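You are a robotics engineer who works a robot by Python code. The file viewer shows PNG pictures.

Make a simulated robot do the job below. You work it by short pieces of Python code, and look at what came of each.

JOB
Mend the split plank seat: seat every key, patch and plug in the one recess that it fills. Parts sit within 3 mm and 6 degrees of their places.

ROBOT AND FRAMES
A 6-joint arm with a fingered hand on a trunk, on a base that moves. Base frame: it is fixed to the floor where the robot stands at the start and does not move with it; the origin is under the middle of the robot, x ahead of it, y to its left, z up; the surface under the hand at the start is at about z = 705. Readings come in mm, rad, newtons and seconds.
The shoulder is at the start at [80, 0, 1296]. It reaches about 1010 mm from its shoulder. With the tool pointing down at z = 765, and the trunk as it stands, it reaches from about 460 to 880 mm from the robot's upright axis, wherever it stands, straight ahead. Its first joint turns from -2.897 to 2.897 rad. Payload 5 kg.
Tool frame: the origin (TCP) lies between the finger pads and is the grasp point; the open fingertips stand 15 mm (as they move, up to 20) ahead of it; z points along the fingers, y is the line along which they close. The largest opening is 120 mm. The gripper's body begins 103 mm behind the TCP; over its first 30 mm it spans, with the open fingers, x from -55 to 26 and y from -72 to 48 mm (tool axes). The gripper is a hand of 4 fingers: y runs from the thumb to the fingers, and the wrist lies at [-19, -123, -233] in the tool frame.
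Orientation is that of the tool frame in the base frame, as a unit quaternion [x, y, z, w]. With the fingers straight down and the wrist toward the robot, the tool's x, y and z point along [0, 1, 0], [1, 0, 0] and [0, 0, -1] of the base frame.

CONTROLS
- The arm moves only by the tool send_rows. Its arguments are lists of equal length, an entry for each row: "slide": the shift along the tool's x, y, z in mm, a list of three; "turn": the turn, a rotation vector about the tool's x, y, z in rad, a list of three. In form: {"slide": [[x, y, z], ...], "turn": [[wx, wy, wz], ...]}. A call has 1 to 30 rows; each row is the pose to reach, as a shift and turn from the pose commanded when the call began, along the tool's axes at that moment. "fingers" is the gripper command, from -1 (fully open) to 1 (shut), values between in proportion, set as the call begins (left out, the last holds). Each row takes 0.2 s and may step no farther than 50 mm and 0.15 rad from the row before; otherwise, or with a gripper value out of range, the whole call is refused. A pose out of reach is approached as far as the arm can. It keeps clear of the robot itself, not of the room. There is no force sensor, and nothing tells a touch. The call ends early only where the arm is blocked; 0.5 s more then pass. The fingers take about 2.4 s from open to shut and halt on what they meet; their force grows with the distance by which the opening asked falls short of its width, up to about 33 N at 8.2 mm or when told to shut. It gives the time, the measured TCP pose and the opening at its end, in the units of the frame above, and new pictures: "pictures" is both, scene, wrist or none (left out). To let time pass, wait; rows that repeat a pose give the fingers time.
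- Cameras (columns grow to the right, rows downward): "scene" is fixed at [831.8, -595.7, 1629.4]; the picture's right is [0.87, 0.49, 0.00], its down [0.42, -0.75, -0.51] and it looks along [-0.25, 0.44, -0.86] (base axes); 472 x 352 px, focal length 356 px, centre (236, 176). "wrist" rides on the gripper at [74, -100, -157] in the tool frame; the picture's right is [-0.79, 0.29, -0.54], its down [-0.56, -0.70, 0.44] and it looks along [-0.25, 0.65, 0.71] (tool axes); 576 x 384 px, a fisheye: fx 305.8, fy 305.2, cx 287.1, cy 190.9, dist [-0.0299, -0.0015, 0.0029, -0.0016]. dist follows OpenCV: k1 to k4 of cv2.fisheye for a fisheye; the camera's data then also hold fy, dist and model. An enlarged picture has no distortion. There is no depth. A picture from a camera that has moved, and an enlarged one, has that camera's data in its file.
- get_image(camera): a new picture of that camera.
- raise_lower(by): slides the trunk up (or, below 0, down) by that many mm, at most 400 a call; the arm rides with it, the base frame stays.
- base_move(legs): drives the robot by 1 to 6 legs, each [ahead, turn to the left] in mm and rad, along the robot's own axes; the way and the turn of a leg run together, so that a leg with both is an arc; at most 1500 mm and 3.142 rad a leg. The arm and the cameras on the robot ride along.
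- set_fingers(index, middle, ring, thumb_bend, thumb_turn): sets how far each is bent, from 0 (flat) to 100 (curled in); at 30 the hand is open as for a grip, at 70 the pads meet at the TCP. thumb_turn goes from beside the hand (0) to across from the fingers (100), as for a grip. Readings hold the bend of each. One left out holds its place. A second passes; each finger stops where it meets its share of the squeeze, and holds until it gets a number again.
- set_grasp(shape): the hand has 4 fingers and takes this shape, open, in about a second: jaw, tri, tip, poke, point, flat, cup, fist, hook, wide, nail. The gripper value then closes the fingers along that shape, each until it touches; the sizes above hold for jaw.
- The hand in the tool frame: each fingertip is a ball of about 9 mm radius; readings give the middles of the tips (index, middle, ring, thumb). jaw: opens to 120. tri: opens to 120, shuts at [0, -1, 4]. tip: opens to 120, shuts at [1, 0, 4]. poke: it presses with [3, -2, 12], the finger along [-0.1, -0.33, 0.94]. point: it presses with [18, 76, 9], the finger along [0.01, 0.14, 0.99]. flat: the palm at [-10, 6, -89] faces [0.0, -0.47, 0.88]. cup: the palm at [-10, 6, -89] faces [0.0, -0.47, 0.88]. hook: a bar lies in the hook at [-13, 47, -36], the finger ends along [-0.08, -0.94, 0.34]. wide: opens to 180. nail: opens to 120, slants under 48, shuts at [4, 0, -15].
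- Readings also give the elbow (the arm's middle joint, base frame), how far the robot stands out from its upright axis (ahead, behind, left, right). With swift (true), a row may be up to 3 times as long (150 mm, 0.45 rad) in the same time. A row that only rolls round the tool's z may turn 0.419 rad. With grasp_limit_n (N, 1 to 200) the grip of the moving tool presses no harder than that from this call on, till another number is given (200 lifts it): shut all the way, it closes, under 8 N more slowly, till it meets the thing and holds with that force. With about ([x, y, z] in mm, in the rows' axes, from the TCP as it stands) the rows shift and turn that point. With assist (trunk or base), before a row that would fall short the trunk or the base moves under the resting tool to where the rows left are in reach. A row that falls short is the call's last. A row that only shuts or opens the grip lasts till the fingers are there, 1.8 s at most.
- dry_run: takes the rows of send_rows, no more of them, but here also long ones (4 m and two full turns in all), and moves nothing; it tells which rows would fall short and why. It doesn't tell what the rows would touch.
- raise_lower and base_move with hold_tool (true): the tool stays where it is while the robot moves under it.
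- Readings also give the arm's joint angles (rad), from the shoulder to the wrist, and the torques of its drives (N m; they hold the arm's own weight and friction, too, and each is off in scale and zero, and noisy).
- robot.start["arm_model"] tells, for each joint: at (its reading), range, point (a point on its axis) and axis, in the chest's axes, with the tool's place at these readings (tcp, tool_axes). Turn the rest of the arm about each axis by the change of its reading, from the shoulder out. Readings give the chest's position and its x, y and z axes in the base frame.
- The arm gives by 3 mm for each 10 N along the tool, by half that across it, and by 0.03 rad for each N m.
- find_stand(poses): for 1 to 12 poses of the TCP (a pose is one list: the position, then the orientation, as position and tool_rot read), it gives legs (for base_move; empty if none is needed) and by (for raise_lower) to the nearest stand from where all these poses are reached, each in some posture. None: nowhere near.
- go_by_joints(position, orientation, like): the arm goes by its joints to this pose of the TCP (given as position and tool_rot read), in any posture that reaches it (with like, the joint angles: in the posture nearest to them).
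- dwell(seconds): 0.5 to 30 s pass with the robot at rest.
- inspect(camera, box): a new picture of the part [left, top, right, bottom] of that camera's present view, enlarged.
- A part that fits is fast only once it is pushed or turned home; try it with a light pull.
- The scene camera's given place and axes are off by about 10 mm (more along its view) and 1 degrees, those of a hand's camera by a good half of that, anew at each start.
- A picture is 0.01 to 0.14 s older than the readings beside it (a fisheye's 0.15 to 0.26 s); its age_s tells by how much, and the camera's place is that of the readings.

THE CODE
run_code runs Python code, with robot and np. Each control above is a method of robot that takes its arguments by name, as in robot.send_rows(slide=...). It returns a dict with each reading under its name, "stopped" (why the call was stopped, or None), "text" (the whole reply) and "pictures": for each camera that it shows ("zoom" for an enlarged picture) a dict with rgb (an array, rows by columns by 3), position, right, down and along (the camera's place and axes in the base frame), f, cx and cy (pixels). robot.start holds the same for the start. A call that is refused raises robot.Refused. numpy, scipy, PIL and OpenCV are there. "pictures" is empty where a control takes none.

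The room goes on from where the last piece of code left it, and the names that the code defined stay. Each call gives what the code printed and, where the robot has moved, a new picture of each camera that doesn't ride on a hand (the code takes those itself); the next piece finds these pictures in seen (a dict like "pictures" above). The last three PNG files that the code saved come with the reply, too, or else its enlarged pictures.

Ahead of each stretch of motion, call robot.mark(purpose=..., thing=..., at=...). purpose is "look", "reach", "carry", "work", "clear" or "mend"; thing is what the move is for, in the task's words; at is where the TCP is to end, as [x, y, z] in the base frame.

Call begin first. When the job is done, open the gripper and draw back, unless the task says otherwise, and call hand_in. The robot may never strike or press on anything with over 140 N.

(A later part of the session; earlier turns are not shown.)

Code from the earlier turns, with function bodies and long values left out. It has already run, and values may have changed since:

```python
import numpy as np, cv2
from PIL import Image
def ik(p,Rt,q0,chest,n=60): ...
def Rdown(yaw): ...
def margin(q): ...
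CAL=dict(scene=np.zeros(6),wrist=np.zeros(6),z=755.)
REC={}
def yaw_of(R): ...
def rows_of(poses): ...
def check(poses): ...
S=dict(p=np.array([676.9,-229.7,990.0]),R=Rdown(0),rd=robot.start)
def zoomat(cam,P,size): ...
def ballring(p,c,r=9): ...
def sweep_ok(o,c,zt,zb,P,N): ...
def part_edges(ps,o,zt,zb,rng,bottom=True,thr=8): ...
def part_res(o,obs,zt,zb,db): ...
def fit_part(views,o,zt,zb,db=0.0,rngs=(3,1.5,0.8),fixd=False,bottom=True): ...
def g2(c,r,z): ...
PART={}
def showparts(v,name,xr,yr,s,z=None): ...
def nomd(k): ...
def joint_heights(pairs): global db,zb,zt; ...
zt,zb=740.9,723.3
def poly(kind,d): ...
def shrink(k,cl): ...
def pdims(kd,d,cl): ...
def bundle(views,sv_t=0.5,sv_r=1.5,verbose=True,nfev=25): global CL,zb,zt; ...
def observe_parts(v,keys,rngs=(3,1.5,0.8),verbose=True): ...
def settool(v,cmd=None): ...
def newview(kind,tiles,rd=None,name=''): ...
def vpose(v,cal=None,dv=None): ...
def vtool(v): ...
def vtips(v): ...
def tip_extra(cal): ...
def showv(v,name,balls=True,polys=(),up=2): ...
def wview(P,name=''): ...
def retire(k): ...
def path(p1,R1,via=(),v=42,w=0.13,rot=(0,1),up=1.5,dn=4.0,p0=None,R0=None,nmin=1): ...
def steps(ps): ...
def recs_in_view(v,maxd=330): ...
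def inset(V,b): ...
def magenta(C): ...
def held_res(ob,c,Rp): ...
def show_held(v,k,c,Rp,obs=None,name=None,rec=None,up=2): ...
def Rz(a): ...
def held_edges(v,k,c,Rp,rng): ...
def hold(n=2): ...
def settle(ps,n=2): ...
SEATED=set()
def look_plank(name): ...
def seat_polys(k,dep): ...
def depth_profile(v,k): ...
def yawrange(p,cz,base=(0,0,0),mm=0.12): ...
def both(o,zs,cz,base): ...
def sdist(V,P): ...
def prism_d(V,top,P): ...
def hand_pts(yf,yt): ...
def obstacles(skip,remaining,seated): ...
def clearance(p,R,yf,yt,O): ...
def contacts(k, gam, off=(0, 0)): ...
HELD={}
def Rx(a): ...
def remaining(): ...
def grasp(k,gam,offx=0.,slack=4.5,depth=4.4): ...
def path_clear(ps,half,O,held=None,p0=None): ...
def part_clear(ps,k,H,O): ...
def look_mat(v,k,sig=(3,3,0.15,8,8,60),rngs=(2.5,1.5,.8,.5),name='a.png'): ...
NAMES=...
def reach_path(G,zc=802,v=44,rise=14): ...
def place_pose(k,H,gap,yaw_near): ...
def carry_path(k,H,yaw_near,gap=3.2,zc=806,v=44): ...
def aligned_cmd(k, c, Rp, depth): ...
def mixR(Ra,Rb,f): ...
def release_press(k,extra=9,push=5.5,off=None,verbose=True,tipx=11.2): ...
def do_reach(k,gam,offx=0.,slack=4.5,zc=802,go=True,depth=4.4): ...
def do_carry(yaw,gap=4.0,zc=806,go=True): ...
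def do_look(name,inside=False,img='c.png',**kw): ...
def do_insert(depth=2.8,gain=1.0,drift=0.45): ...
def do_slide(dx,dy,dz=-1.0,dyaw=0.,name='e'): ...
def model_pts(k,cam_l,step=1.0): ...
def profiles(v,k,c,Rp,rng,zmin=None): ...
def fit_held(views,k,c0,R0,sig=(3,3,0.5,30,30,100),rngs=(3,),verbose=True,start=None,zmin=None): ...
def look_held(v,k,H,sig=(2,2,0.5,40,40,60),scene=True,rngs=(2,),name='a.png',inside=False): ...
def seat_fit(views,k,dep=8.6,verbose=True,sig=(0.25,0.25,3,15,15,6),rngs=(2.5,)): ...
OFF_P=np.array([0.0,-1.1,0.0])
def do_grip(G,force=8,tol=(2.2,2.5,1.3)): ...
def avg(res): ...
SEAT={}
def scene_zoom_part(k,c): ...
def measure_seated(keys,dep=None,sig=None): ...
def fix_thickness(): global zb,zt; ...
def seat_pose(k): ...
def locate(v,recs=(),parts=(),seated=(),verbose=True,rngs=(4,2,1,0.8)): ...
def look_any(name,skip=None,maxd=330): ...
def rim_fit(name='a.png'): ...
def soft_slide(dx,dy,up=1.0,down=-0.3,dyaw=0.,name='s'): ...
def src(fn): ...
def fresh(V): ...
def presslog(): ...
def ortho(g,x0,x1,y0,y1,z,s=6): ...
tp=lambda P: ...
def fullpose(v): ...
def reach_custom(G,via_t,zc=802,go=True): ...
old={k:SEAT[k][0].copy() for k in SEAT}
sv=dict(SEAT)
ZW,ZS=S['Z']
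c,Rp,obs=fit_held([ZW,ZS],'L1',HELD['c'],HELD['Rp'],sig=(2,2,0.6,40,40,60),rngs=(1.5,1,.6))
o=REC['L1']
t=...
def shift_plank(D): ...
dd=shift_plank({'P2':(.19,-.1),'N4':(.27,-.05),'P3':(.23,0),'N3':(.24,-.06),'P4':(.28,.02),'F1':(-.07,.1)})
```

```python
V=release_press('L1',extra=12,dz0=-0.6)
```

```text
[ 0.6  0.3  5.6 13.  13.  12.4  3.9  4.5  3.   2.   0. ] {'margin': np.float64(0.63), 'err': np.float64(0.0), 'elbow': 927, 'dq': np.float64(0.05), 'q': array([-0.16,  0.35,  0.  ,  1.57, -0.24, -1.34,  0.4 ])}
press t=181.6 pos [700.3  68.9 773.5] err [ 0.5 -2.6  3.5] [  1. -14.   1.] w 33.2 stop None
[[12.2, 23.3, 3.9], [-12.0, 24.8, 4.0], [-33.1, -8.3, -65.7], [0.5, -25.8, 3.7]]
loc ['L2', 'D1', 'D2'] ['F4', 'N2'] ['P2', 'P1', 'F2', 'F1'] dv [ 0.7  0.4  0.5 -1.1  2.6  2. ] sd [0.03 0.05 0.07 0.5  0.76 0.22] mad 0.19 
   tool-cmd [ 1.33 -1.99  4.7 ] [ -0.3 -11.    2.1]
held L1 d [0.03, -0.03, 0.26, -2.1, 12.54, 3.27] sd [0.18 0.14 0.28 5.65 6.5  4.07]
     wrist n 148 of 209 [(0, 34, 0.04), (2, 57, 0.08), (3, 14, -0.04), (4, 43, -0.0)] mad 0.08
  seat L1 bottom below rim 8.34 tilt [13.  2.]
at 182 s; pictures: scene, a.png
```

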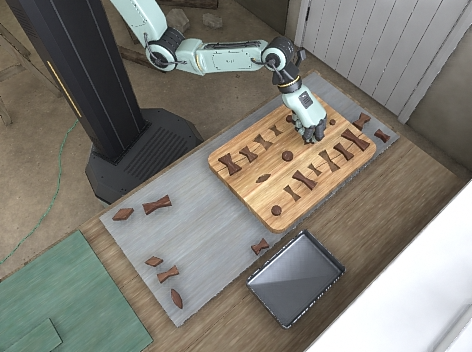

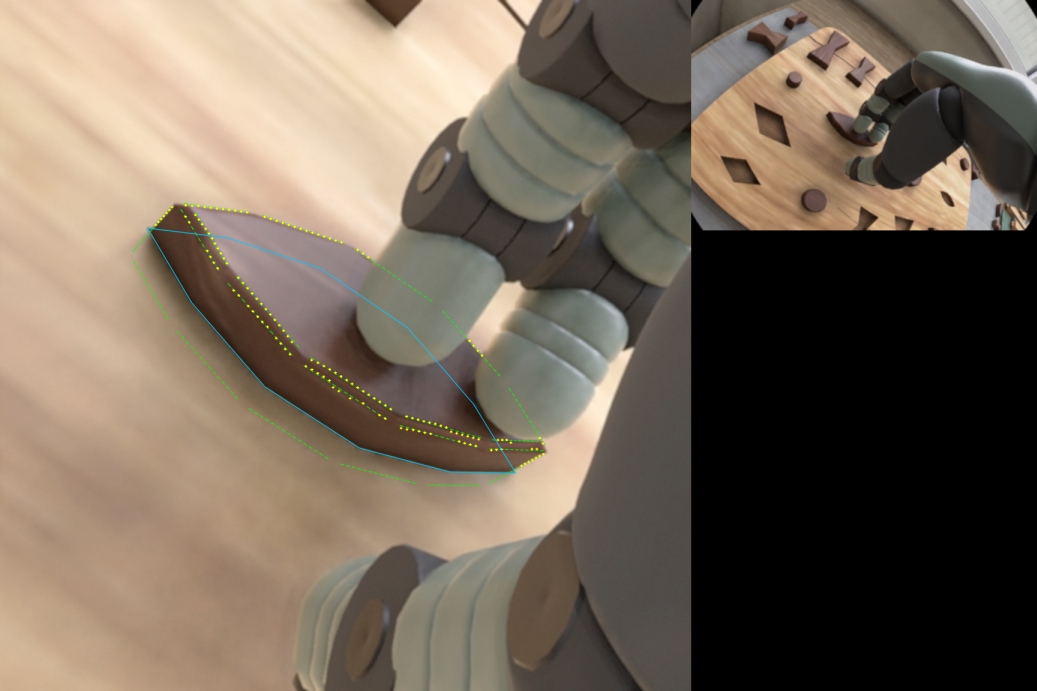

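```python
print(remaining())
def plan_test(k,gam,offx=0,slack=4.5,base=0,cz=1296):
    G=grasp(k,gam,offx,slack); O=obstacles(k,remaining(),SEATED); cl=clearance(G['p'],G['R'],G['half'],-G['half'],O)
    o=PART[k]; H=(G['R'].T@(np.array([o['x'],o['y'],(zt+zb)/2])-G['p']),G['R'].T@Rz(o['a']))
    def ikm(p,R):
        q=np.array(S['rd']['joint angles']); ch=np.array(S['rd']['chest position']); ch=np.array([CH0[0]+base,CH0[1],cz]); p0,R0=S['p']+[base,0,cz-1296],S['R']
        for f in np.linspace(0,1,12)[1:]:
            y=yaw_of(R0)+(yaw_of(R)-yaw_of(R0))*f
            q,e=ik(p0+(p-p0)*f-ch,Rdown(y) if f<1 else R,q,np.zeros(3))
        return round(margin(q),2),round(e,1)
    out=[]
    for yn in(-90,90):
        p,R=place_pose(k,H,-2.5,np.radians(yn)); h=G['half']-slack
        out.append((round(np.degrees(yaw_of(R))),ikm(p,R),clearance(p,R,h+4.5,-h-4.5,O[1:])))
    print(k,gam,'c',G['c'],'pick',round(np.degrees(G['yaw'])),ikm(G['p'],G['R']),cl,'place',out)
CH0=np.array(S['rd']['chest position']); print(CH0)
for b in(0,100):
  print('base',b)
  for k,gams in[('N1',(-90,-180)),('D1',(-63,-117)),('D2',(-62,-118)),('F6',(-180,-90)),('F3',(-90,-180,0)),('L2',(-90,90)),('N2',(-90,)),('F4',(0,-90))]:
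    for g in gams: plan_test(k,g,base=b)
```

```text
['F4', 'L2', 'F6', 'D2', 'F3', 'D1', 'N1', 'N2']
[  -1.3    0.4 1295.6]
base 0
N1 -90 c [ 20.   20.  -15.6] pick -25 (np.float64(1.0), np.float64(0.0)) (-0.1, 'tray') place [(-113, (np.float64(0.0), np.float64(51.1)), (18.9, 'sP2')), (67, (np.float64(0.35), np.float64(0.0)), (11.8, 'sP2'))]
N1 -180 c [ 28.8  28.8 -28.8] pick -115 (np.float64(0.0), np.float64(49.0)) (4.8, 'plank') place [(-23, (np.float64(0.6), np.float64(0.0)), (31.7, 'sP3')), (157, (np.float64(0.0), np.float64(51.8)), (38.5, 'sP2'))]
D1 -63 c [ 23.   22.1 -23. ] pick -3 (np.float64(0.45), np.float64(0.0)) (18.2, 'F3') place [(-3, (np.float64(0.76), np.float64(0.0)), (11.6, 'sP1')), (177, (np.float64(0.0), np.float64(72.8)), (13.2, 'sP1'))]
D1 -117 c [ 22.1  23.  -23. ] pick -57 (np.float64(0.65), np.float64(0.0)) (43.4, 'F3') place [(-57, (np.float64(0.37), np.float64(0.0)), (20.4, 'sP1')), (123, (np.float64(0.27), np.float64(19.5)), (24.8, 'sL1'))]
D2 -62 c [ 19.9  18.1 -19.9] pick -23 (np.float64(0.84), np.float64(0.0)) (-3.5, 'F6') place [(-165, (np.float64(0.0), np.float64(68.9)), (38.6, 'sP2')), (15, (np.float64(0.75), np.float64(0.0)), (49.3, 'sP2'))]
D2 -118 c [ 18.1  19.9 -19.9] pick -79 (np.float64(0.77), np.float64(0.0)) (1.9, 'F6') place [(-41, (np.float64(0.41), np.float64(0.0)), (30.6, 'sP2')), (139, (np.float64(0.2), np.float64(0.0)), (41.5, 'sP2'))]
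F6 -180 c [ 34.8  34.8 -34.8] pick -122 (np.float64(0.56), np.float64(0.0)) (20.6, 'D2') place [(-20, (np.float64(0.85), np.float64(0.0)), (25.0, 'sF5')), (160, (np.float64(0.02), np.float64(105.5)), (14.6, 'sF5'))]
F6 -90 c [ 16.9  16.9 -14.1] pick -32 (np.float64(0.97), np.float64(0.0)) (2.5, 'L2') place [(-110, (np.float64(0.0), np.float64(17.9)), (17.5, 'sF5')), (70, (np.float64(0.01), np.float64(12.0)), (9.0, 'sF5'))]
F3 -90 c [ 18.4  18.4 -15.9] pick -37 (np.float64(0.64), np.float64(0.0)) (56.3, 'D1') place [(-121, (np.float64(0.01), np.float64(98.7)), (16.0, 'sF2')), (59, (np.float64(0.43), np.float64(0.0)), (7.9, 'sF2'))]
F3 -180 c [ 46.8  46.8 -46.8] pick -127 (np.float64(0.13), np.float64(0.0)) (-1.7, 'D1') place [(-31, (np.float64(0.82), np.float64(0.0)), (15.9, 'sL1')), (149, (np.float64(0.04), np.float64(143.7)), (11.4, 'sL1'))]
F3 0 c [ 46.8  46.8 -46.8] pick 53 (np.float64(0.06), np.float64(0.0)) (8.2, 'D1') place [(-31, (np.float64(0.82), np.float64(0.0)), (15.9, 'sL1')), (149, (np.float64(0.04), np.float64(143.7)), (11.4, 'sL1'))]
L2 -90 c [ 17.7  17.7 -18.7] pick -121 (np.float64(0.13), np.float64(47.9)) (36.0, 'F6') place [(-28, (np.float64(0.73), np.float64(0.0)), (26.0, 'sN3')), (152, (np.float64(0.0), np.float64(35.9)), (22.9, 'sN3'))]
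L2 90 c [ 17.7  17.7 -18.7] pick 59 (np.float64(0.0), np.float64(132.0)) (34.1, 'F6') place [(-28, (np.float64(0.73), np.float64(0.0)), (26.0, 'sN3')), (152, (np.float64(0.0), np.float64(35.9)), (22.9, 'sN3'))]
N2 -90 c [ 21.7  21.7 -17.5] pick -10 (np.float64(0.35), np.float64(0.0)) (10.7, 'F4') place [(-100, (np.float64(0.0), np.float64(10.5)), (10.3, 'sN3')), (80, (np.float64(0.17), np.float64(0.0)), (20.9, 'sN3'))]
F4 0 c [ 30.7  30.7 -30.8] pick -18 (np.float64(0.15), np.float64(73.0)) (18.4, 'N2') place [(-18, (np.float64(0.85), np.float64(0.0)), (10.7, 'sF5')), (162, (np.float64(0.0), np.float64(121.5)), (17.0, 'sP3'))]
F4 -90 c [ 16.7  16.7 -13.7] pick -108 (np.float64(0.0), np.float64(228.8)) (7.5, 'plank') place [(-108, (np.float64(0.0), np.float64(43.6)), (6.1, 'sF5')), (72, (np.float64(0.01), np.float64(9.6)), (13.6, 'sF5'))]
base 100
N1 -90 c [ 20.   20.  -15.6] pick -25 (np.float64(0.9), np.float64(0.0)) (-0.1, 'tray') place [(-113, (np.float64(0.0), np.float64(125.6)), (18.9, 'sP2')), (67, (np.float64(0.25), np.float64(0.0)), (11.8, 'sP2'))]
N1 -180 c [ 28.8  28.8 -28.8] pick -115 (np.float64(0.35), np.float64(0.0)) (4.8, 'plank') place [(-23, (np.float64(0.46), np.float64(0.0)), (31.7, 'sP3')), (157, (np.float64(0.0), np.float64(175.3)), (38.5, 'sP2'))]
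D1 -63 c [ 23.   22.1 -23. ] pick -3 (np.float64(0.31), np.float64(0.0)) (18.2, 'F3') place [(-3, (np.float64(0.66), np.float64(0.0)), (11.6, 'sP1')), (177, (np.float64(0.0), np.float64(37.2)), (13.2, 'sP1'))]
D1 -117 c [ 22.1  23.  -23. ] pick -57 (np.float64(0.54), np.float64(0.0)) (43.4, 'F3') place [(-57, (np.float64(0.2), np.float64(0.0)), (20.4, 'sP1')), (123, (np.float64(0.04), np.float64(0.0)), (24.8, 'sL1'))]
D2 -62 c [ 19.9  18.1 -19.9] pick -23 (np.float64(0.71), np.float64(0.0)) (-3.5, 'F6') place [(-165, (np.float64(0.0), np.float64(173.2)), (38.6, 'sP2')), (15, (np.float64(0.57), np.float64(0.0)), (49.3, 'sP2'))]
D2 -118 c [ 18.1  19.9 -19.9] pick -79 (np.float64(0.75), np.float64(0.0)) (1.9, 'F6') place [(-41, (np.float64(0.27), np.float64(0.0)), (30.6, 'sP2')), (139, (np.float64(0.0), np.float64(49.1)), (41.5, 'sP2'))]
F6 -180 c [ 34.8  34.8 -34.8] pick -122 (np.float64(0.41), np.float64(0.0)) (20.6, 'D2') place [(-20, (np.float64(0.73), np.float64(0.0)), (25.0, 'sF5')), (160, (np.float64(0.0), np.float64(26.6)), (14.6, 'sF5'))]
F6 -90 c [ 16.9  16.9 -14.1] pick -32 (np.float64(0.84), np.float64(0.0)) (2.5, 'L2') place [(-110, (np.float64(0.09), np.float64(0.0)), (17.5, 'sF5')), (70, (np.float64(0.28), np.float64(0.0)), (9.0, 'sF5'))]
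F3 -90 c [ 18.4  18.4 -15.9] pick -37 (np.float64(0.5), np.float64(0.0)) (56.3, 'D1') place [(-121, (np.float64(0.0), np.float64(6.8)), (16.0, 'sF2')), (59, (np.float64(0.52), np.float64(0.0)), (7.9, 'sF2'))]
F3 -180 c [ 46.8  46.8 -46.8] pick -127 (np.float64(0.16), np.float64(0.0)) (-1.7, 'D1') place [(-31, (np.float64(0.64), np.float64(0.0)), (15.9, 'sL1')), (149, (np.float64(0.0), np.float64(51.6)), (11.4, 'sL1'))]
F3 0 c [ 46.8  46.8 -46.8] pick 53 (np.float64(0.0), np.float64(36.6)) (8.2, 'D1') place [(-31, (np.float64(0.64), np.float64(0.0)), (15.9, 'sL1')), (149, (np.float64(0.0), np.float64(51.6)), (11.4, 'sL1'))]
L2 -90 c [ 17.7  17.7 -18.7] pick -121 (np.float64(0.57), np.float64(0.0)) (36.0, 'F6') place [(-28, (np.float64(0.57), np.float64(0.0)), (26.0, 'sN3')), (152, (np.float64(0.0), np.float64(129.9)), (22.9, 'sN3'))]
L2 90 c [ 17.7  17.7 -18.7] pick 59 (np.float64(0.01), np.float64(80.6)) (34.1, 'F6') place [(-28, (np.float64(0.57), np.float64(0.0)), (26.0, 'sN3')), (152, (np.float64(0.0), np.float64(129.9)), (22.9, 'sN3'))]
N2 -90 c [ 21.7  21.7 -17.5] pick -10 (np.float64(0.88), np.float64(0.0)) (10.7, 'F4') place [(-100, (np.float64(0.0), np.float64(59.2)), (10.3, 'sN3')), (80, (np.float64(0.05), np.float64(0.0)), (20.9, 'sN3'))]
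F4 0 c [ 30.7  30.7 -30.8] pick -18 (np.float64(0.66), np.float64(0.0)) (18.4, 'N2') place [(-18, (np.float64(0.72), np.float64(0.0)), (10.7, 'sF5')), (162, (np.float64(0.03), np.float64(35.7)), (17.0, 'sP3'))]
F4 -90 c [ 16.7  16.7 -13.7] pick -108 (np.float64(0.02), np.float64(146.3)) (7.5, 'plank') place [(-108, (np.float64(0.08), np.float64(0.0)), (6.1, 'sF5')), (72, (np.float64(0.35), np.float64(0.0)), (13.6, 'sF5'))]
at 182 s; pictures: none, as the robot has not moved
```

```python
OFFS=np.array([0.3,-1.0,0.0]); print(PART['N2'],REC['N2'])
G=do_reach('N2',-90,go=False)
o=PART['N2']; H=(G['R'].T@(np.array([o['x'],o['y'],(zt+zb)/2])-G['p']),G['R'].T@Rz(o['a']))
pp,Rr=place_pose('N2',H,-3,np.radians(80)); up=np.array([0,0,1.])
pr=np.array([REC['N2']['x'],REC['N2']['y'],770])-Rr@np.array([11.2,23,4.6])*[1,1,0]
ps=[(np.r_[S['p'][:2],802],S['R']),(np.r_[G['p'][:2],806],G['R']),(G['p'],G['R']),(np.r_[G['p'][:2],806],G['R']),(np.r_[pp[:2],812],Rr),(pp,Rr),(pp+up*15,Rr),(pr,Rr)]
sl,tn=rows_of(ps); print(robot.dry_run(slide=sl,turn=tn)['text'])
```

```text
{'kind': 'key', 'x': np.float64(838.6258620446094), 'y': np.float64(232.53567256820963), 'a': np.float64(1.4042463351136547), 'd': [np.float64(55.62982940871354), np.float64(36.49590671789685), np.float64(15.98362511888648)]} {'kind': 'key', 'x': np.float64(602.4771256164621), 'y': np.float64(-11.420766009001644), 'a': np.float64(-0.18159661839666613), 'd': [np.float64(56.38982940871354), np.float64(37.58615905064163), np.float64(16.793644091562644)]}
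N2 yaw -10 w 30 14 {'margin': np.float64(0.36), 'err': np.float64(0.0), 'elbow': 928, 'dq': np.float64(0.21), 'q': array([-0.36,  0.93,  0.  ,  0.39, -0.47, -0.77,  0.77])} clear (10.7, 'F4', 12)
every row is in reach
fingertips at the last pose, as now bent (base frame): [[603.0, -11.0, 767.0], [626.0, -14.0, 767.0], [640.0, -53.0, 836.0], [605.0, -62.0, 766.0]]
at 182 s; pictures: scene
```

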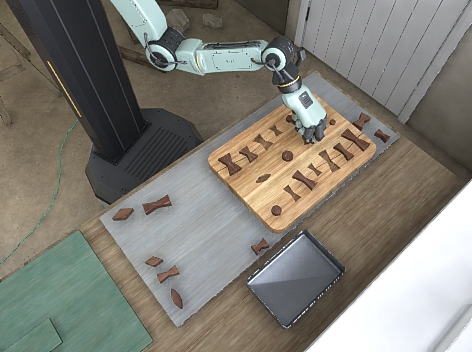

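```python
G=do_reach('N2',-90)
```

```text
N2 yaw -10 w 30 14 {'margin': np.float64(0.36), 'err': np.float64(0.0), 'elbow': 928, 'dq': np.float64(0.21), 'q': array([-0.36,  0.93,  0.  ,  0.39, -0.47, -0.77,  0.77])} clear (10.7, 'F4', 12)
reach t=184.7 pos [842.5 231.8 738.3] err [ 1.5 -1.3  0.1] [-1.  3. -4.] w 31.0 stop None
loc ['F3'] [] ['F2'] dv [-0.4  0.2 -0.2 -1.4  0.8  0.9] sd [0.29 0.45 0.41 1.35 1.01 1.55] mad 0.44 
   tool-cmd [ 0.86 -1.4   0.79] [-2.8  3.1 -2.1]
held N2 d [0.27, -0.23, 0.05, 4.26, 7.11, -4.58] sd [0.1  0.13 0.14 5.79 4.6  3.49]
     wrist n 187 of 384 [(0, 51, -0.01), (1, 32, -0.08), (2, 63, 0.03), (3, 5, -0.23), (4, 36, -0.01)] mad 0.05
  in tool [ 0.14 -3.45 10.16] tilt [ 7. -4.]
  off by (tool axes) [ 0.14 -0.32  0.73]
at 185 s; pictures: scene, a.png
```

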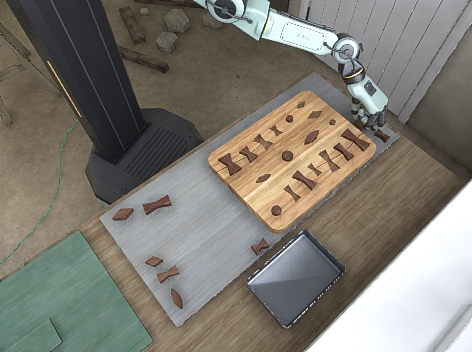

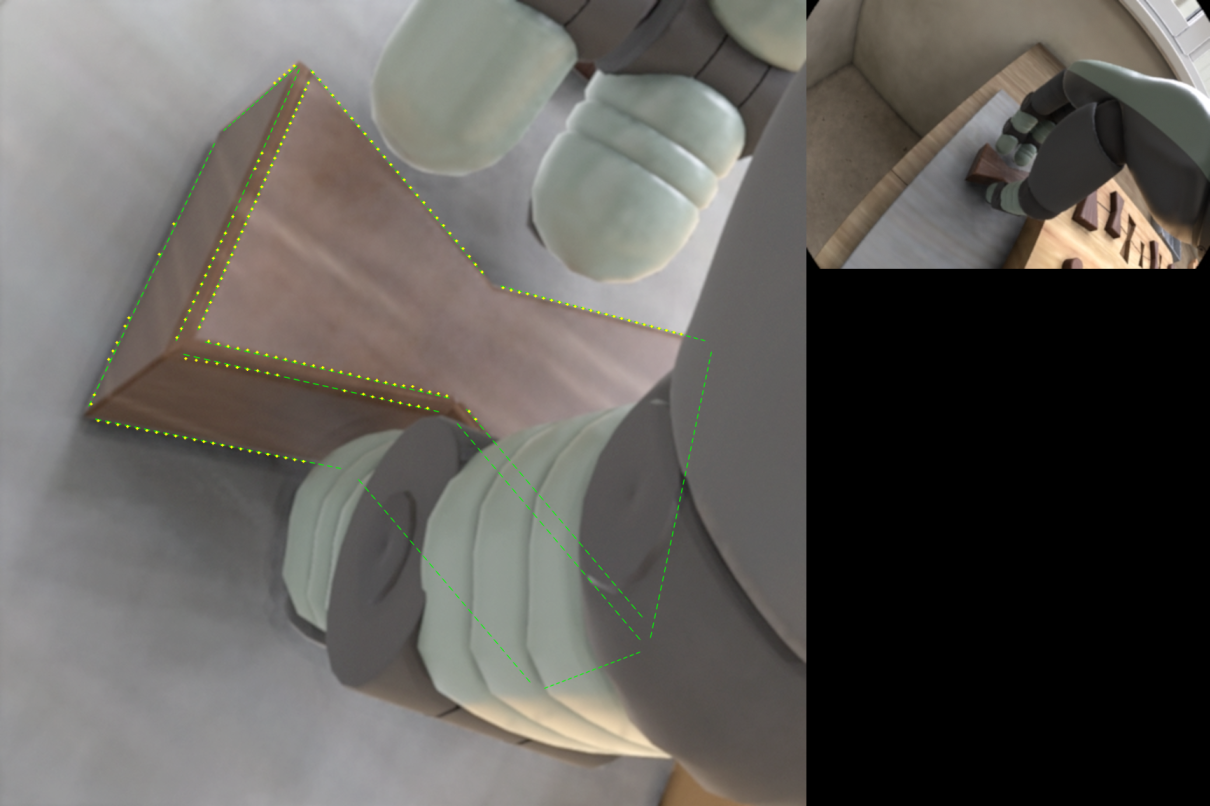

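```python
H=do_grip(G,force=8,tol=(1.5,2.5,1.3))
measure_seated(['L1','P1'])
OFFS=OFF_P; do_carry(80,go=False)
```

```text
grip t=186.2 pos [842.2 231.8 737.8] err [ 1.2 -1.3 -0.4] [-1.  3. -4.] w 19.7 stop None
[[10.7, 19.5, 4.0], [-10.8, 16.3, 4.9], [-33.1, -7.8, -72.7], [0.9, -18.9, 3.5]]
loc ['F3'] [] ['F2'] dv [-0.   0.6 -0.4 -1.4  0.6  1.7] sd [0.29 0.45 0.41 1.33 1.   1.54] mad 0.43 
   tool-cmd [ 0.89 -0.94  0.11] [-2.8  3.3 -1.5]
held N2 d [1.21, -0.64, 0.13, -15.85, 15.39, -62.0] sd [ 0.15  0.22  0.22 10.51  5.54  5.58]
     wrist n 162 of 384 [(0, 47, -0.02), (1, 24, -0.04), (2, 53, -0.05), (4, 38, 0.05)] mad 0.07
  in tool [-0.56 -2.38  9.44] tilt [16. 15.]
L1 [0.02 0.6  0.01] yaw -18.0 n 79 of 79
P1 [0.35 0.25 0.  ] yaw -0.0 n 38 of 38
N2 carry 21 yaw 83 {'margin': np.float64(0.07), 'err': np.float64(0.0), 'elbow': 945, 'dq': np.float64(0.23), 'q': array([ 0.27,  0.45,  0.  ,  1.4 ,  0.73, -1.88, -1.49])} hand (9.1, 'plank', 18) part (17.5, 'plank')
at 186 s; pictures: scene, b.png
```

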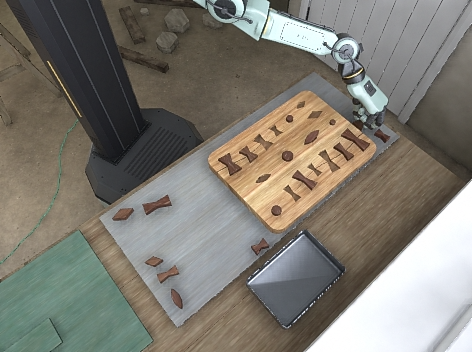

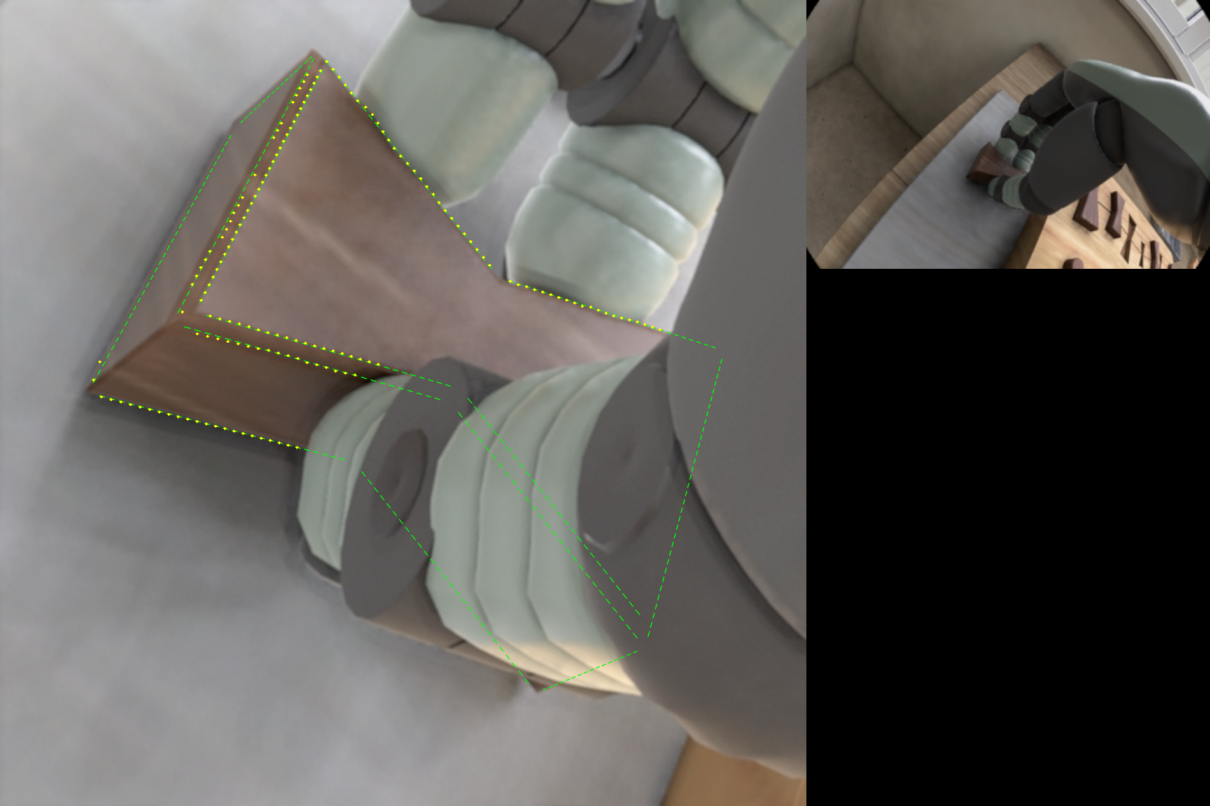

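```python
print(robot.start['arm_model']['joints'] if 'joints' in robot.start['arm_model'] else robot.start['arm_model'])
print(S['rd']['chest position'])
ps=carry_path('N2',HELD['H'],80,4.0,806); p,R=ps[-1]
for extra in(0,2,4,6):
    R2_=Rz(np.radians(extra))@R; pr=np.array([REC['N2']['x'],REC['N2']['y'],770])-R2_@np.array([11.2,23,4.6])*[1,1,0]
    q=ps[::2]+[(p,R2_),(p-[0,0,7],R2_),(p+[0,0,12],R2_),(pr,R2_)]
    sl,tn=rows_of(q); print(extra,robot.dry_run(slide=sl,turn=tn)['text'][:300]); print(check(ps+q[-4:-2]),check(ps+q[-4:]))
```

```text
{'at': [0.48573, 0.65607, 0.0, 1.75179, 0.29304, -1.80991, -0.3276], 'range': [[-2.86234, 2.86234], [-1.15192, 2.16421], [0.0, 0.0], [0.03491, 2.56563], [-2.86234, 2.86234], [-2.00713, 2.00713], [-3.00197, 3.00197]], 'point': [[79.9, 0.1, 105.1], [79.9, 0.1, 0.1], [145.8, -34.7, -96.7], [326.7, -130.2, -298.9], [416.5, -177.6, -244.0], [553.3, -249.8, -72.3], [595.5, -249.8, -128.2]], 'axis': [[0.0001, -0.0001, -1.0], [-0.4668, -0.8844, 0.0], [0.0, 0.0, 0.0], [-0.4668, -0.8844, 0.0], [0.592, -0.3125, 0.7429], [-0.2571, -0.9468, -0.1934], [0.6019, -0.0003, -0.7986]], 'slides': [False, False, False, False, False, False, False], 'tcp': [676.3, -230.5, -305.3], 'tool_axes': [[0.0001, 1.0, -0.0003], [1.0, -0.0001, 0.0001], [0.0001, -0.0003, -1.0]]}
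[-0.6, 1.2, 1295.0]
0 every row is in reach
fingertips at the last pose, as now bent (base frame): [[602.0, -16.0, 767.0], [624.0, -21.0, 766.0], [643.0, -52.0, 841.0], [607.0, -55.0, 766.0]]
{'margin': np.float64(0.07), 'err': np.float64(0.0), 'elbow': 944, 'dq': np.float64(0.23), 'q': array([ 0.27,  0.44,  0.  ,  1.38,  0.72, -1.87, -1.51])} {'margin': np.float64(0.07), 'err': np.float64(0.0), 'elbow': 944, 'dq': np.float64(0.23), 'q': array([ 0.31,  0.49,  0.  ,  1.32,  0.72, -1.88, -1.55])}
2 every row is in reach
fingertips at the last pose, as now bent (base frame): [[602.0, -16.0, 767.0], [624.0, -20.0, 766.0], [644.0, -51.0, 841.0], [609.0, -55.0, 766.0]]
{'margin': np.float64(0.07), 'err': np.float64(0.0), 'elbow': 945, 'dq': np.float64(0.23), 'q': array([ 0.27,  0.46,  0.  ,  1.36,  0.72, -1.89, -1.54])} {'margin': np.float64(0.07), 'err': np.float64(0.0), 'elbow': 945, 'dq': np.float64(0.23), 'q': array([ 0.31,  0.5 ,  0.  ,  1.3 ,  0.72, -1.9 , -1.58])}
4 every row is in reach
fingertips at the last pose, as now bent (base frame): [[602.0, -16.0, 767.0], [624.0, -19.0, 766.0], [646.0, -49.0, 841.0], [610.0, -55.0, 766.0]]
{'margin': np.float64(0.07), 'err': np.float64(0.0), 'elbow': 945, 'dq': np.float64(0.23), 'q': array([ 0.27,  0.47,  0.  ,  1.34,  0.72, -1.9 , -1.56])} {'margin': np.float64(0.07), 'err': np.float64(0.0), 'elbow': 945, 'dq': np.float64(0.23), 'q': array([ 0.31,  0.52,  0.  ,  1.27,  0.71, -1.91, -1.61])}
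6 every row is in reach
fingertips at the last pose, as now bent (base frame): [[603.0, -16.0, 767.0], [625.0, -19.0, 766.0], [647.0, -48.0, 841.0], [612.0, -54.0, 766.0]]
{'margin': np.float64(0.07), 'err': np.float64(0.0), 'elbow': 945, 'dq': np.float64(0.23), 'q': array([ 0.26,  0.48,  0.  ,  1.32,  0.72, -1.91, -1.59])} {'margin': np.float64(0.05), 'err': np.float64(0.0), 'elbow': 945, 'dq': np.float64(0.23), 'q': array([ 0.3 ,  0.53,  0.  ,  1.25,  0.71, -1.92, -1.64])}
at 186 s; pictures: scene
```

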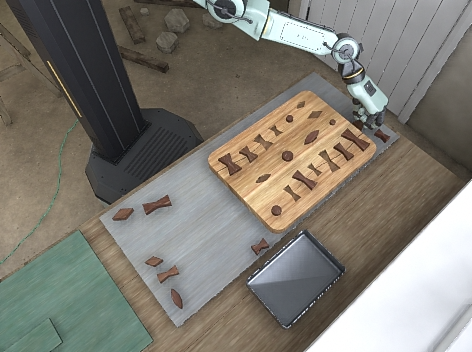

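```python
V=do_carry(80,zc=798); print(S['rd']['chest position'],S['rd']['joint angles'])
```

```text
N2 carry 21 yaw 83 {'margin': np.float64(0.08), 'err': np.float64(0.0), 'elbow': 945, 'dq': np.float64(0.24), 'q': array([ 0.27,  0.45,  0.  ,  1.4 ,  0.73, -1.88, -1.49])} hand (9.1, 'plank', 18) part (17.5, 'plank')
carry t=190.7 pos [602.9  -8.9 774.5] err [ 0.6 -0.5  1. ] [ 2.  2. -5.] w 19.0 stop None
[[10.7, 19.5, 4.0], [-10.8, 16.3, 4.9], [-32.5, -5.3, -77.1], [-0.4, -18.9, 2.8]]
loc ['F3', 'F4'] [] ['N3'] dv [-0.1  0.4  0.1 -0.5  0.3  0.7] sd [0.23 0.15 0.29 0.75 0.92 0.71] mad 0.07 
   tool-cmd [0.29 0.73 1.38] [ 1.7  1.9 -3.1]
held N2 d [-0.47, -0.47, 0.38, 22.88, 16.53, 12.9] sd [0.14 0.21 0.31 6.03 4.7  3.08]
     wrist n 170 of 384 [(0, 47, -0.02), (1, 38, -0.01), (2, 51, 0.01), (3, 9, -0.11), (4, 25, 0.05)] mad 0.06
     scene points 88
  bottom-recess [-0.37  1.57  5.76] tilt [ 18. -23.] yaw mrad 8.2 corners z 4.8..6.7 in tool [-0.14 -2.88  9.05]
  bottom-recess [0.61 2.22 4.57] tilt [ 14. -19.] yaw mrad 4.9 corners z 3.8..5.3 in tool [-1.01 -2.14 10.27]
[-0.8, 1.0, 1295.0] [0.267, 0.445, 0.0, 1.401, 0.73, -1.881, -1.487]
at 191 s; pictures: scene, c.png
```

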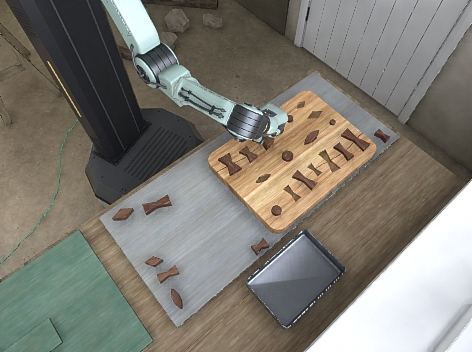

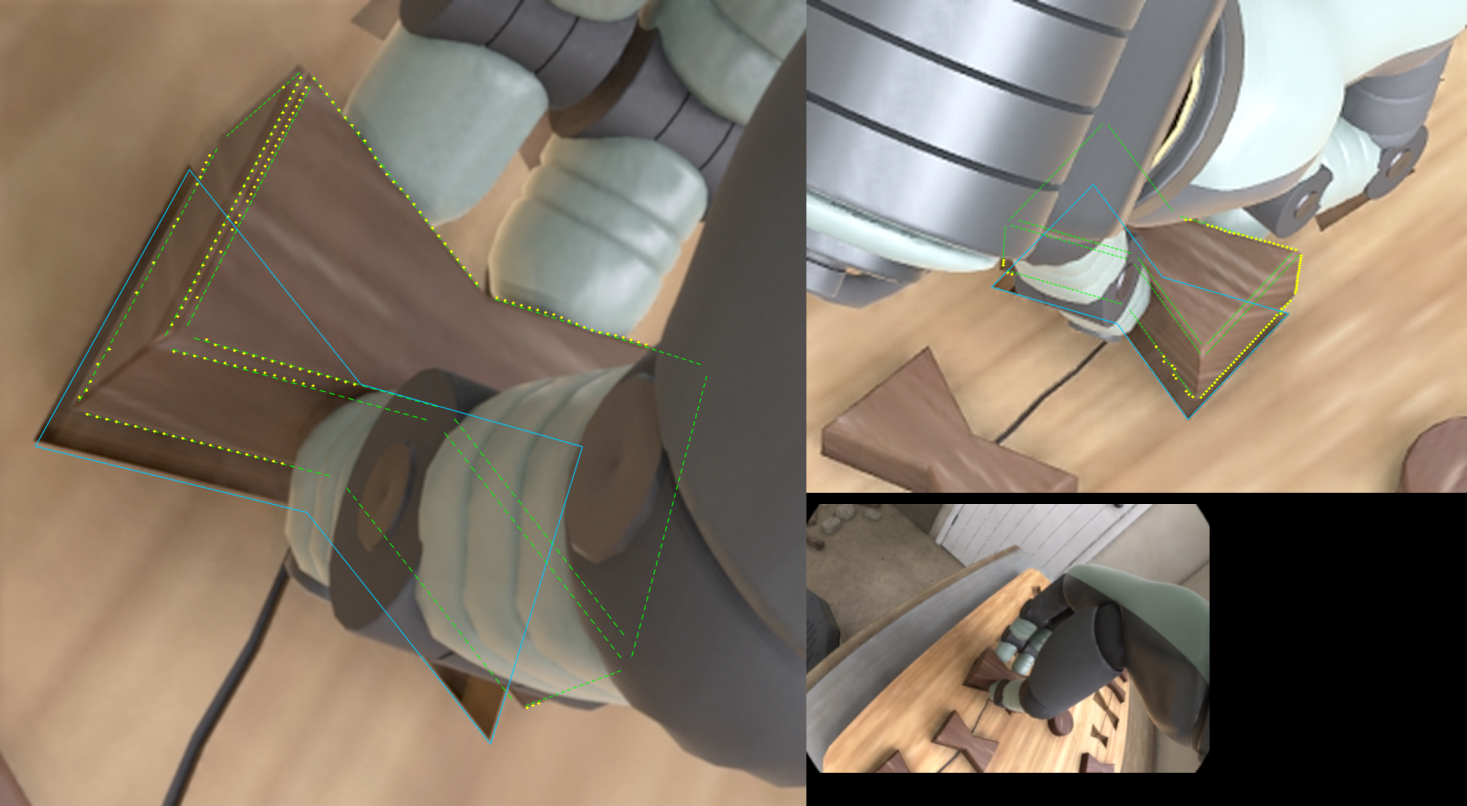

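```python
V=do_insert(drift=0.45,depth=2.8)
```

```text
shift [-0.54 -0.91 -4.22] [-19.6 -14.7  -5.4] gap 4.8
insert t=192.5 pos [601.1 -10.7 768.5] err [-0.6 -1.4  2. ] [-4.  2.  2.] w 18.9 stop None
[[10.7, 19.5, 4.0], [-10.8, 16.3, 4.9], [-32.5, -5.3, -77.1], [-0.4, -18.9, 2.8]]
loc ['F3', 'F4'] [] ['N3'] dv [ 0.5  0.   0.7  0.5  0.6 -0.8] sd [0.25 0.16 0.29 0.74 0.9  0.71] mad 0.08 
   tool-cmd [-0.42 -0.93  3.16] [-1.6  2.4  1.8]
held N2 d [0.42, 0.31, 0.42, -18.04, -18.31, -8.71] sd [0.24 0.37 0.52 7.56 7.14 3.73]
     wrist n 147 of 295 [(0, 43, 0.0), (2, 50, -0.1), (3, 8, -0.12), (4, 46, 0.15)] mad 0.10
     scene points 43
  bottom-recess [ 0.03 -0.77  0.04] tilt [-18.  21.] yaw mrad -3.7 corners z -0.9..1.0 in tool [-1.22 -1.91  9.61]
  bottom-recess [-0.71 -0.02 -0.94] tilt [18.  7.] yaw mrad 9.1 corners z -1.6..-0.3 in tool [-0.74 -1.38 10.61]
at 193 s; pictures: scene, a.png
```

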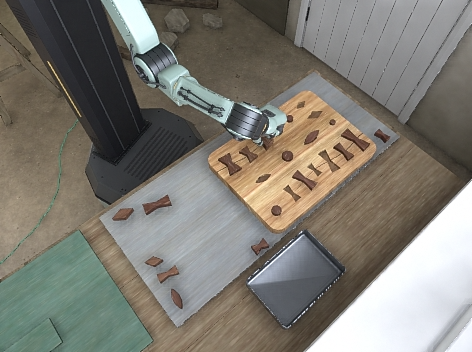

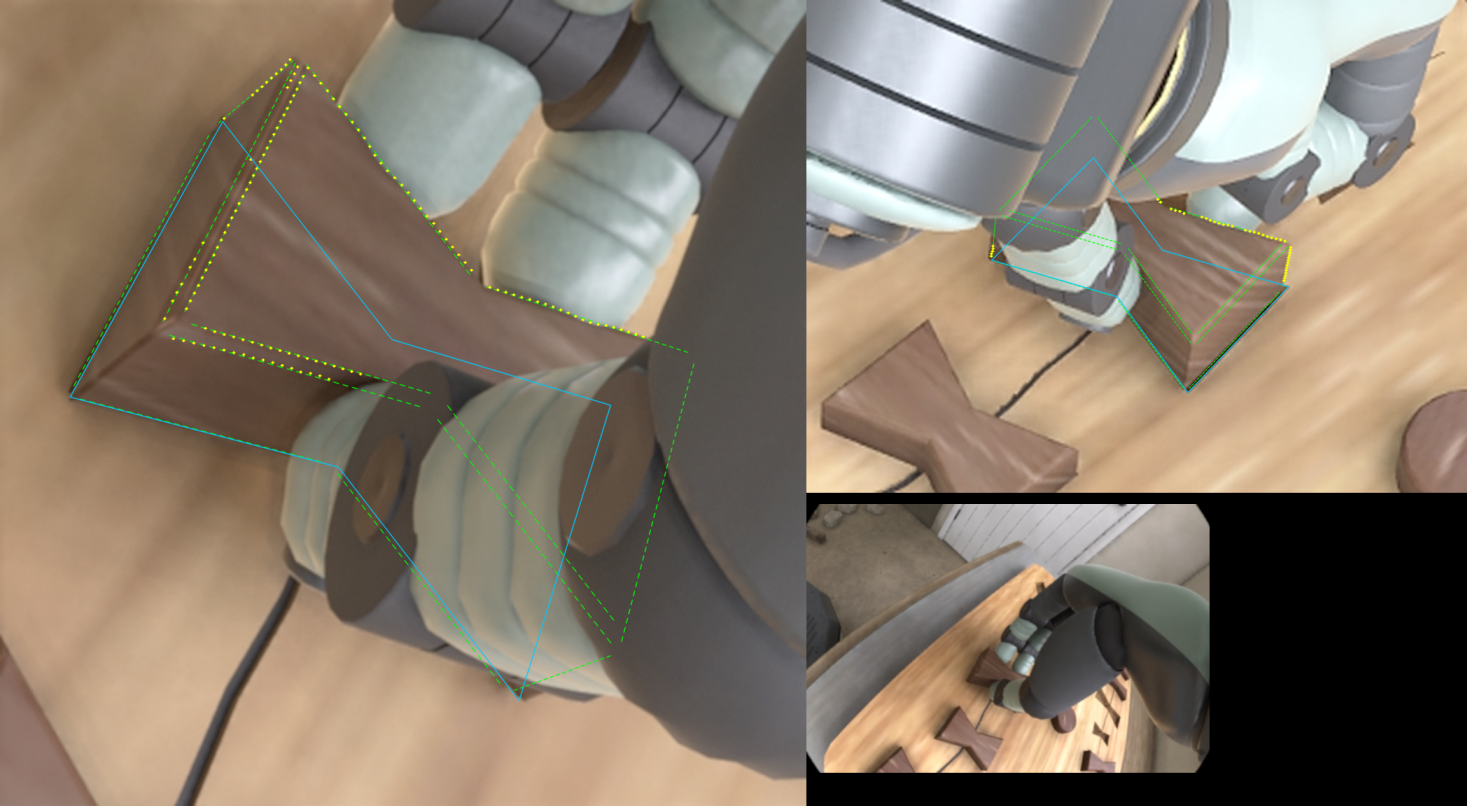

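```python
b,da=rim_fit('a.png')
ZW,ZS=S['Z']; o=REC['N2']
c0=np.array([o['x']-0.8,o['y']-0.5,CAL['z']-0.2+(zt-zb)/2])
for views in([ZS],[ZW,ZS]):
    c,Rp,obs=fit_held(views,'N2',c0,Rz(o['a']),sig=(1,1,0.2,12,12,20),rngs=(1.5,.8,.5))
    print(np.round(c+Rp@[0,0,-(zt-zb)/2]-[o['x'],o['y'],CAL['z']],2),np.round(Rp[:2,2]*1000),((np.arctan2(Rp[1,0],Rp[0,0])-o['a']+np.pi/2)%np.pi-np.pi/2)*1000)
Image.fromarray(show_held(ZS,'N2',c,Rp,obs,None,'N2')).save('b.png')
Image.fromarray(cv2.resize(ZS['tiles'][0]['rgb'],None,fx=2.5,fy=2.5,interpolation=cv2.INTER_CUBIC)).save('c.png')
```

```text
held N2 d [-0.13, -0.08, 0.07, -4.5, 5.82, 6.07] sd [0.08 0.11 0.14 6.07 4.52 2.99]
     wrist n 190 of 384 [(0, 48, -0.06), (1, 56, -0.15), (2, 52, -0.0), (3, 9, -0.0), (4, 25, 0.08)] mad 0.07
  on the rim: foot [-0.9  -0.48 -0.36] tilt [17. 14.] yaw 12.5
held N2 d [0.36, -0.22, 0.02, -5.51, -1.64, -3.66] sd [ 0.08  0.17  0.2  10.51  8.72  5.44]
     scene n 107 of 208 [(0, 27, -0.08), (1, 56, -0.02), (3, 24, -0.18)] mad 0.07
[-0.43 -0.77 -0.18] [-2.  6.] -3.6545632619437995
held N2 d [0.18, 0.07, -0.26, -14.74, 12.4, 5.43] sd [0.05 0.09 0.12 5.35 4.43 2.94]
     wrist n 191 of 384 [(0, 47, -0.18), (1, 55, -0.16), (2, 52, -0.02), (3, 9, -0.19), (4, 28, 0.13)] mad 0.13
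     scene n 105 of 208 [(0, 25, -0.0), (1, 56, -0.15), (3, 24, -0.27)] mad 0.17
[-0.73 -0.56 -0.46] [12. 15.] 5.353792804752233
at 193 s; pictures: a.png, b.png, c.png
```

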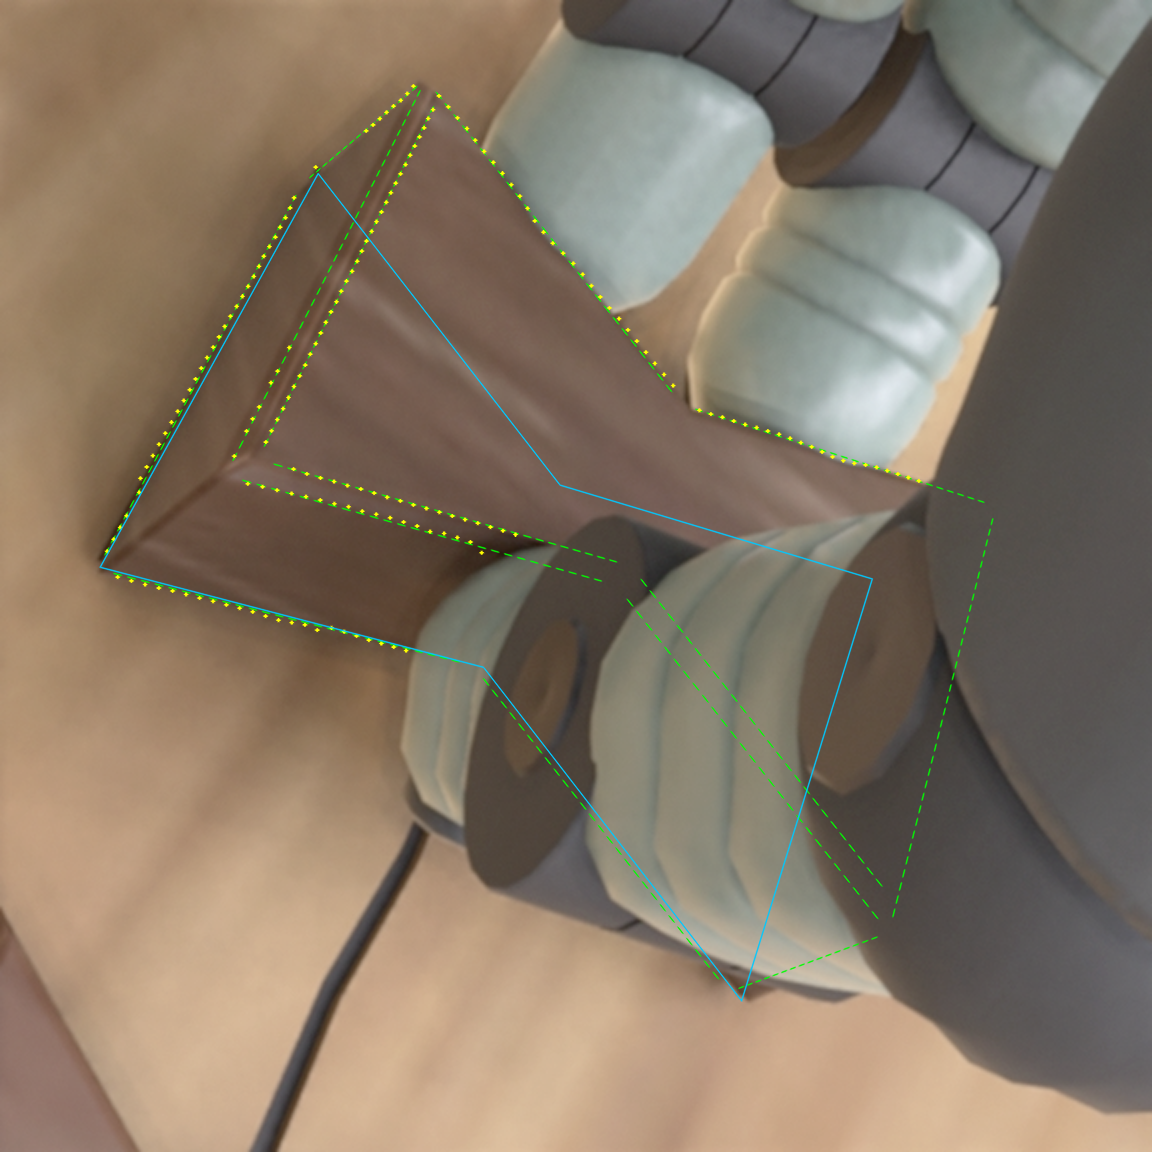

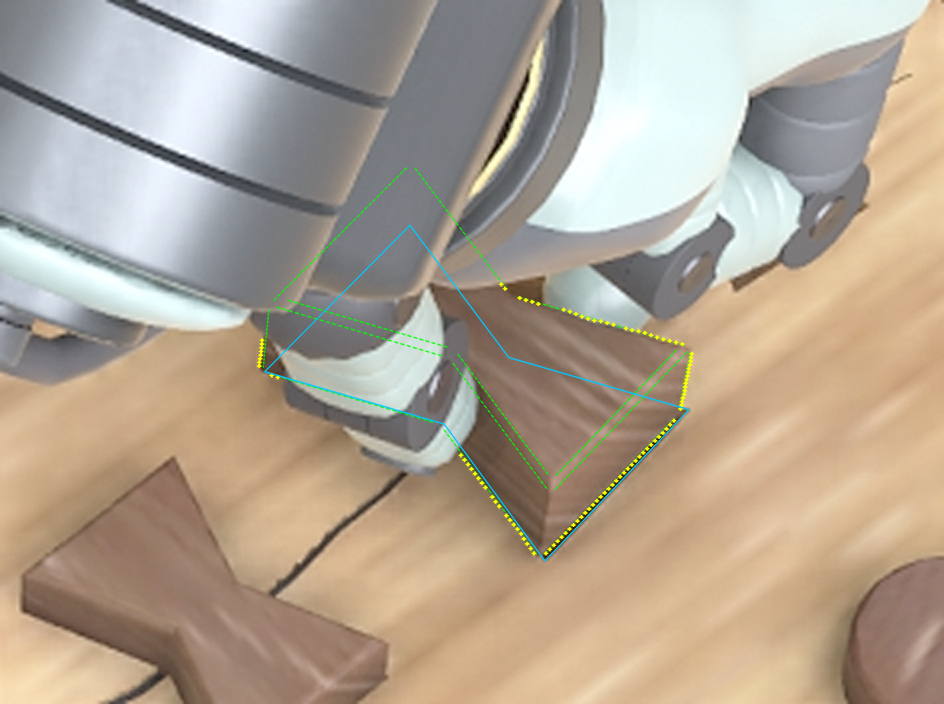

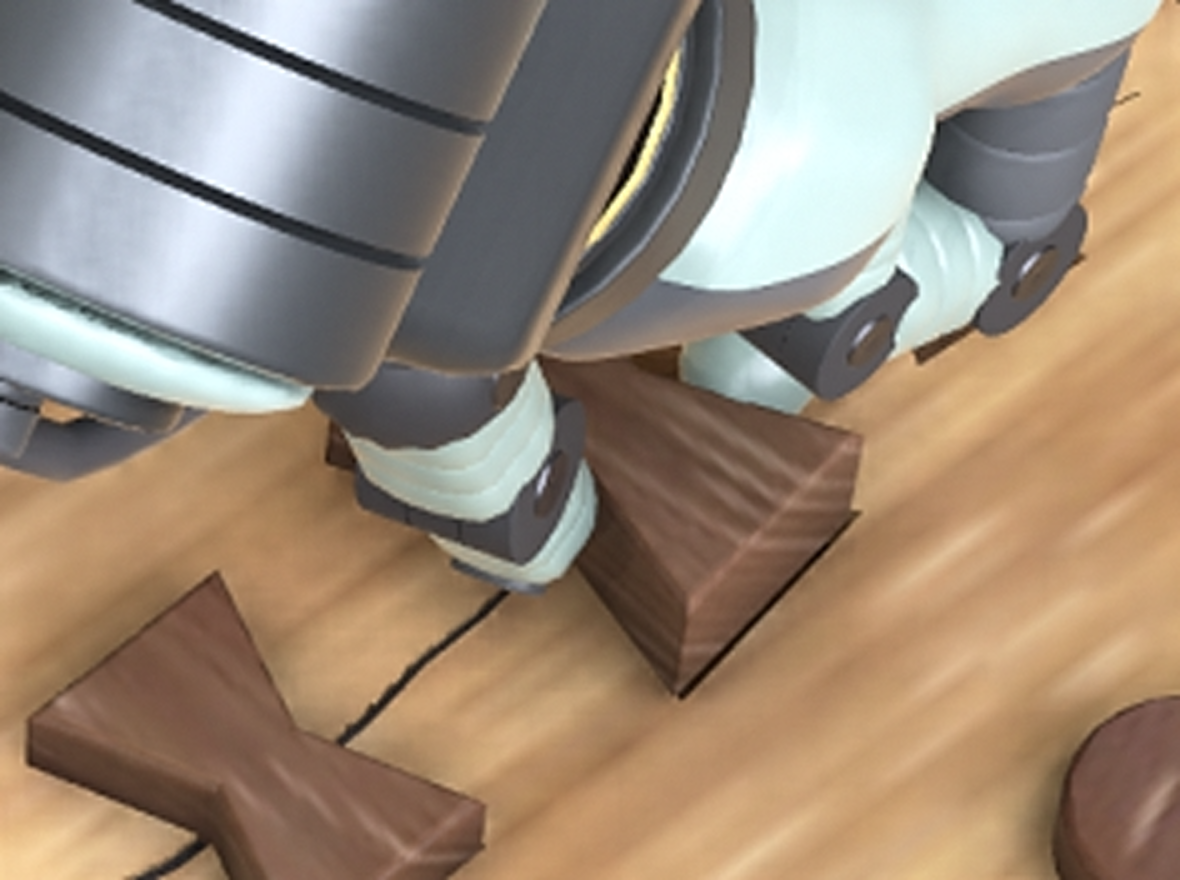

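```python
robot.mark(purpose='work',thing=NAMES['N2'],at=[float(x) for x in S['p']+[0.9,1.0,-0.3]])
V=soft_slide(0.9,1.0,up=1.2,down=-0.3,dyaw=-0.003)
```

```text
slide t=194.2 pos [602.   -9.5 766.3] err [-0.6 -1.2  0.1] [-4.  4.  5.] w 18.6 stop None
loc ['F3', 'F4'] [] ['N3'] dv [ 0.6  0.3  0.9  0.7 -1.  -0.5] sd [0.24 0.15 0.29 0.72 0.88 0.69] mad 0.07 
   tool-cmd [ 0.12 -0.46  1.53] [-1.2  2.7  4.5]
held N2 d [-0.34, 0.08, 0.19, -1.74, 19.3, -3.46] sd [0.22 0.39 0.55 7.69 6.3  3.33]
     wrist n 145 of 291 [(0, 48, 0.0), (2, 54, 0.0), (3, 9, -0.04), (4, 34, -0.02)] mad 0.06
     scene points 35
  bottom-recess [ 0.36  1.37 -2.48] tilt [31. 11.] yaw mrad 2.7 corners z -3.6..-1.4 in tool [-0.49 -1.44 10.22]
  bottom-recess [ 0.    1.01 -2.44] tilt [43. 14.] yaw mrad -3.2 corners z -3.9..-0.9 in tool [-0.29 -1.8  10.17]
at 194 s; pictures: scene, a.png
```

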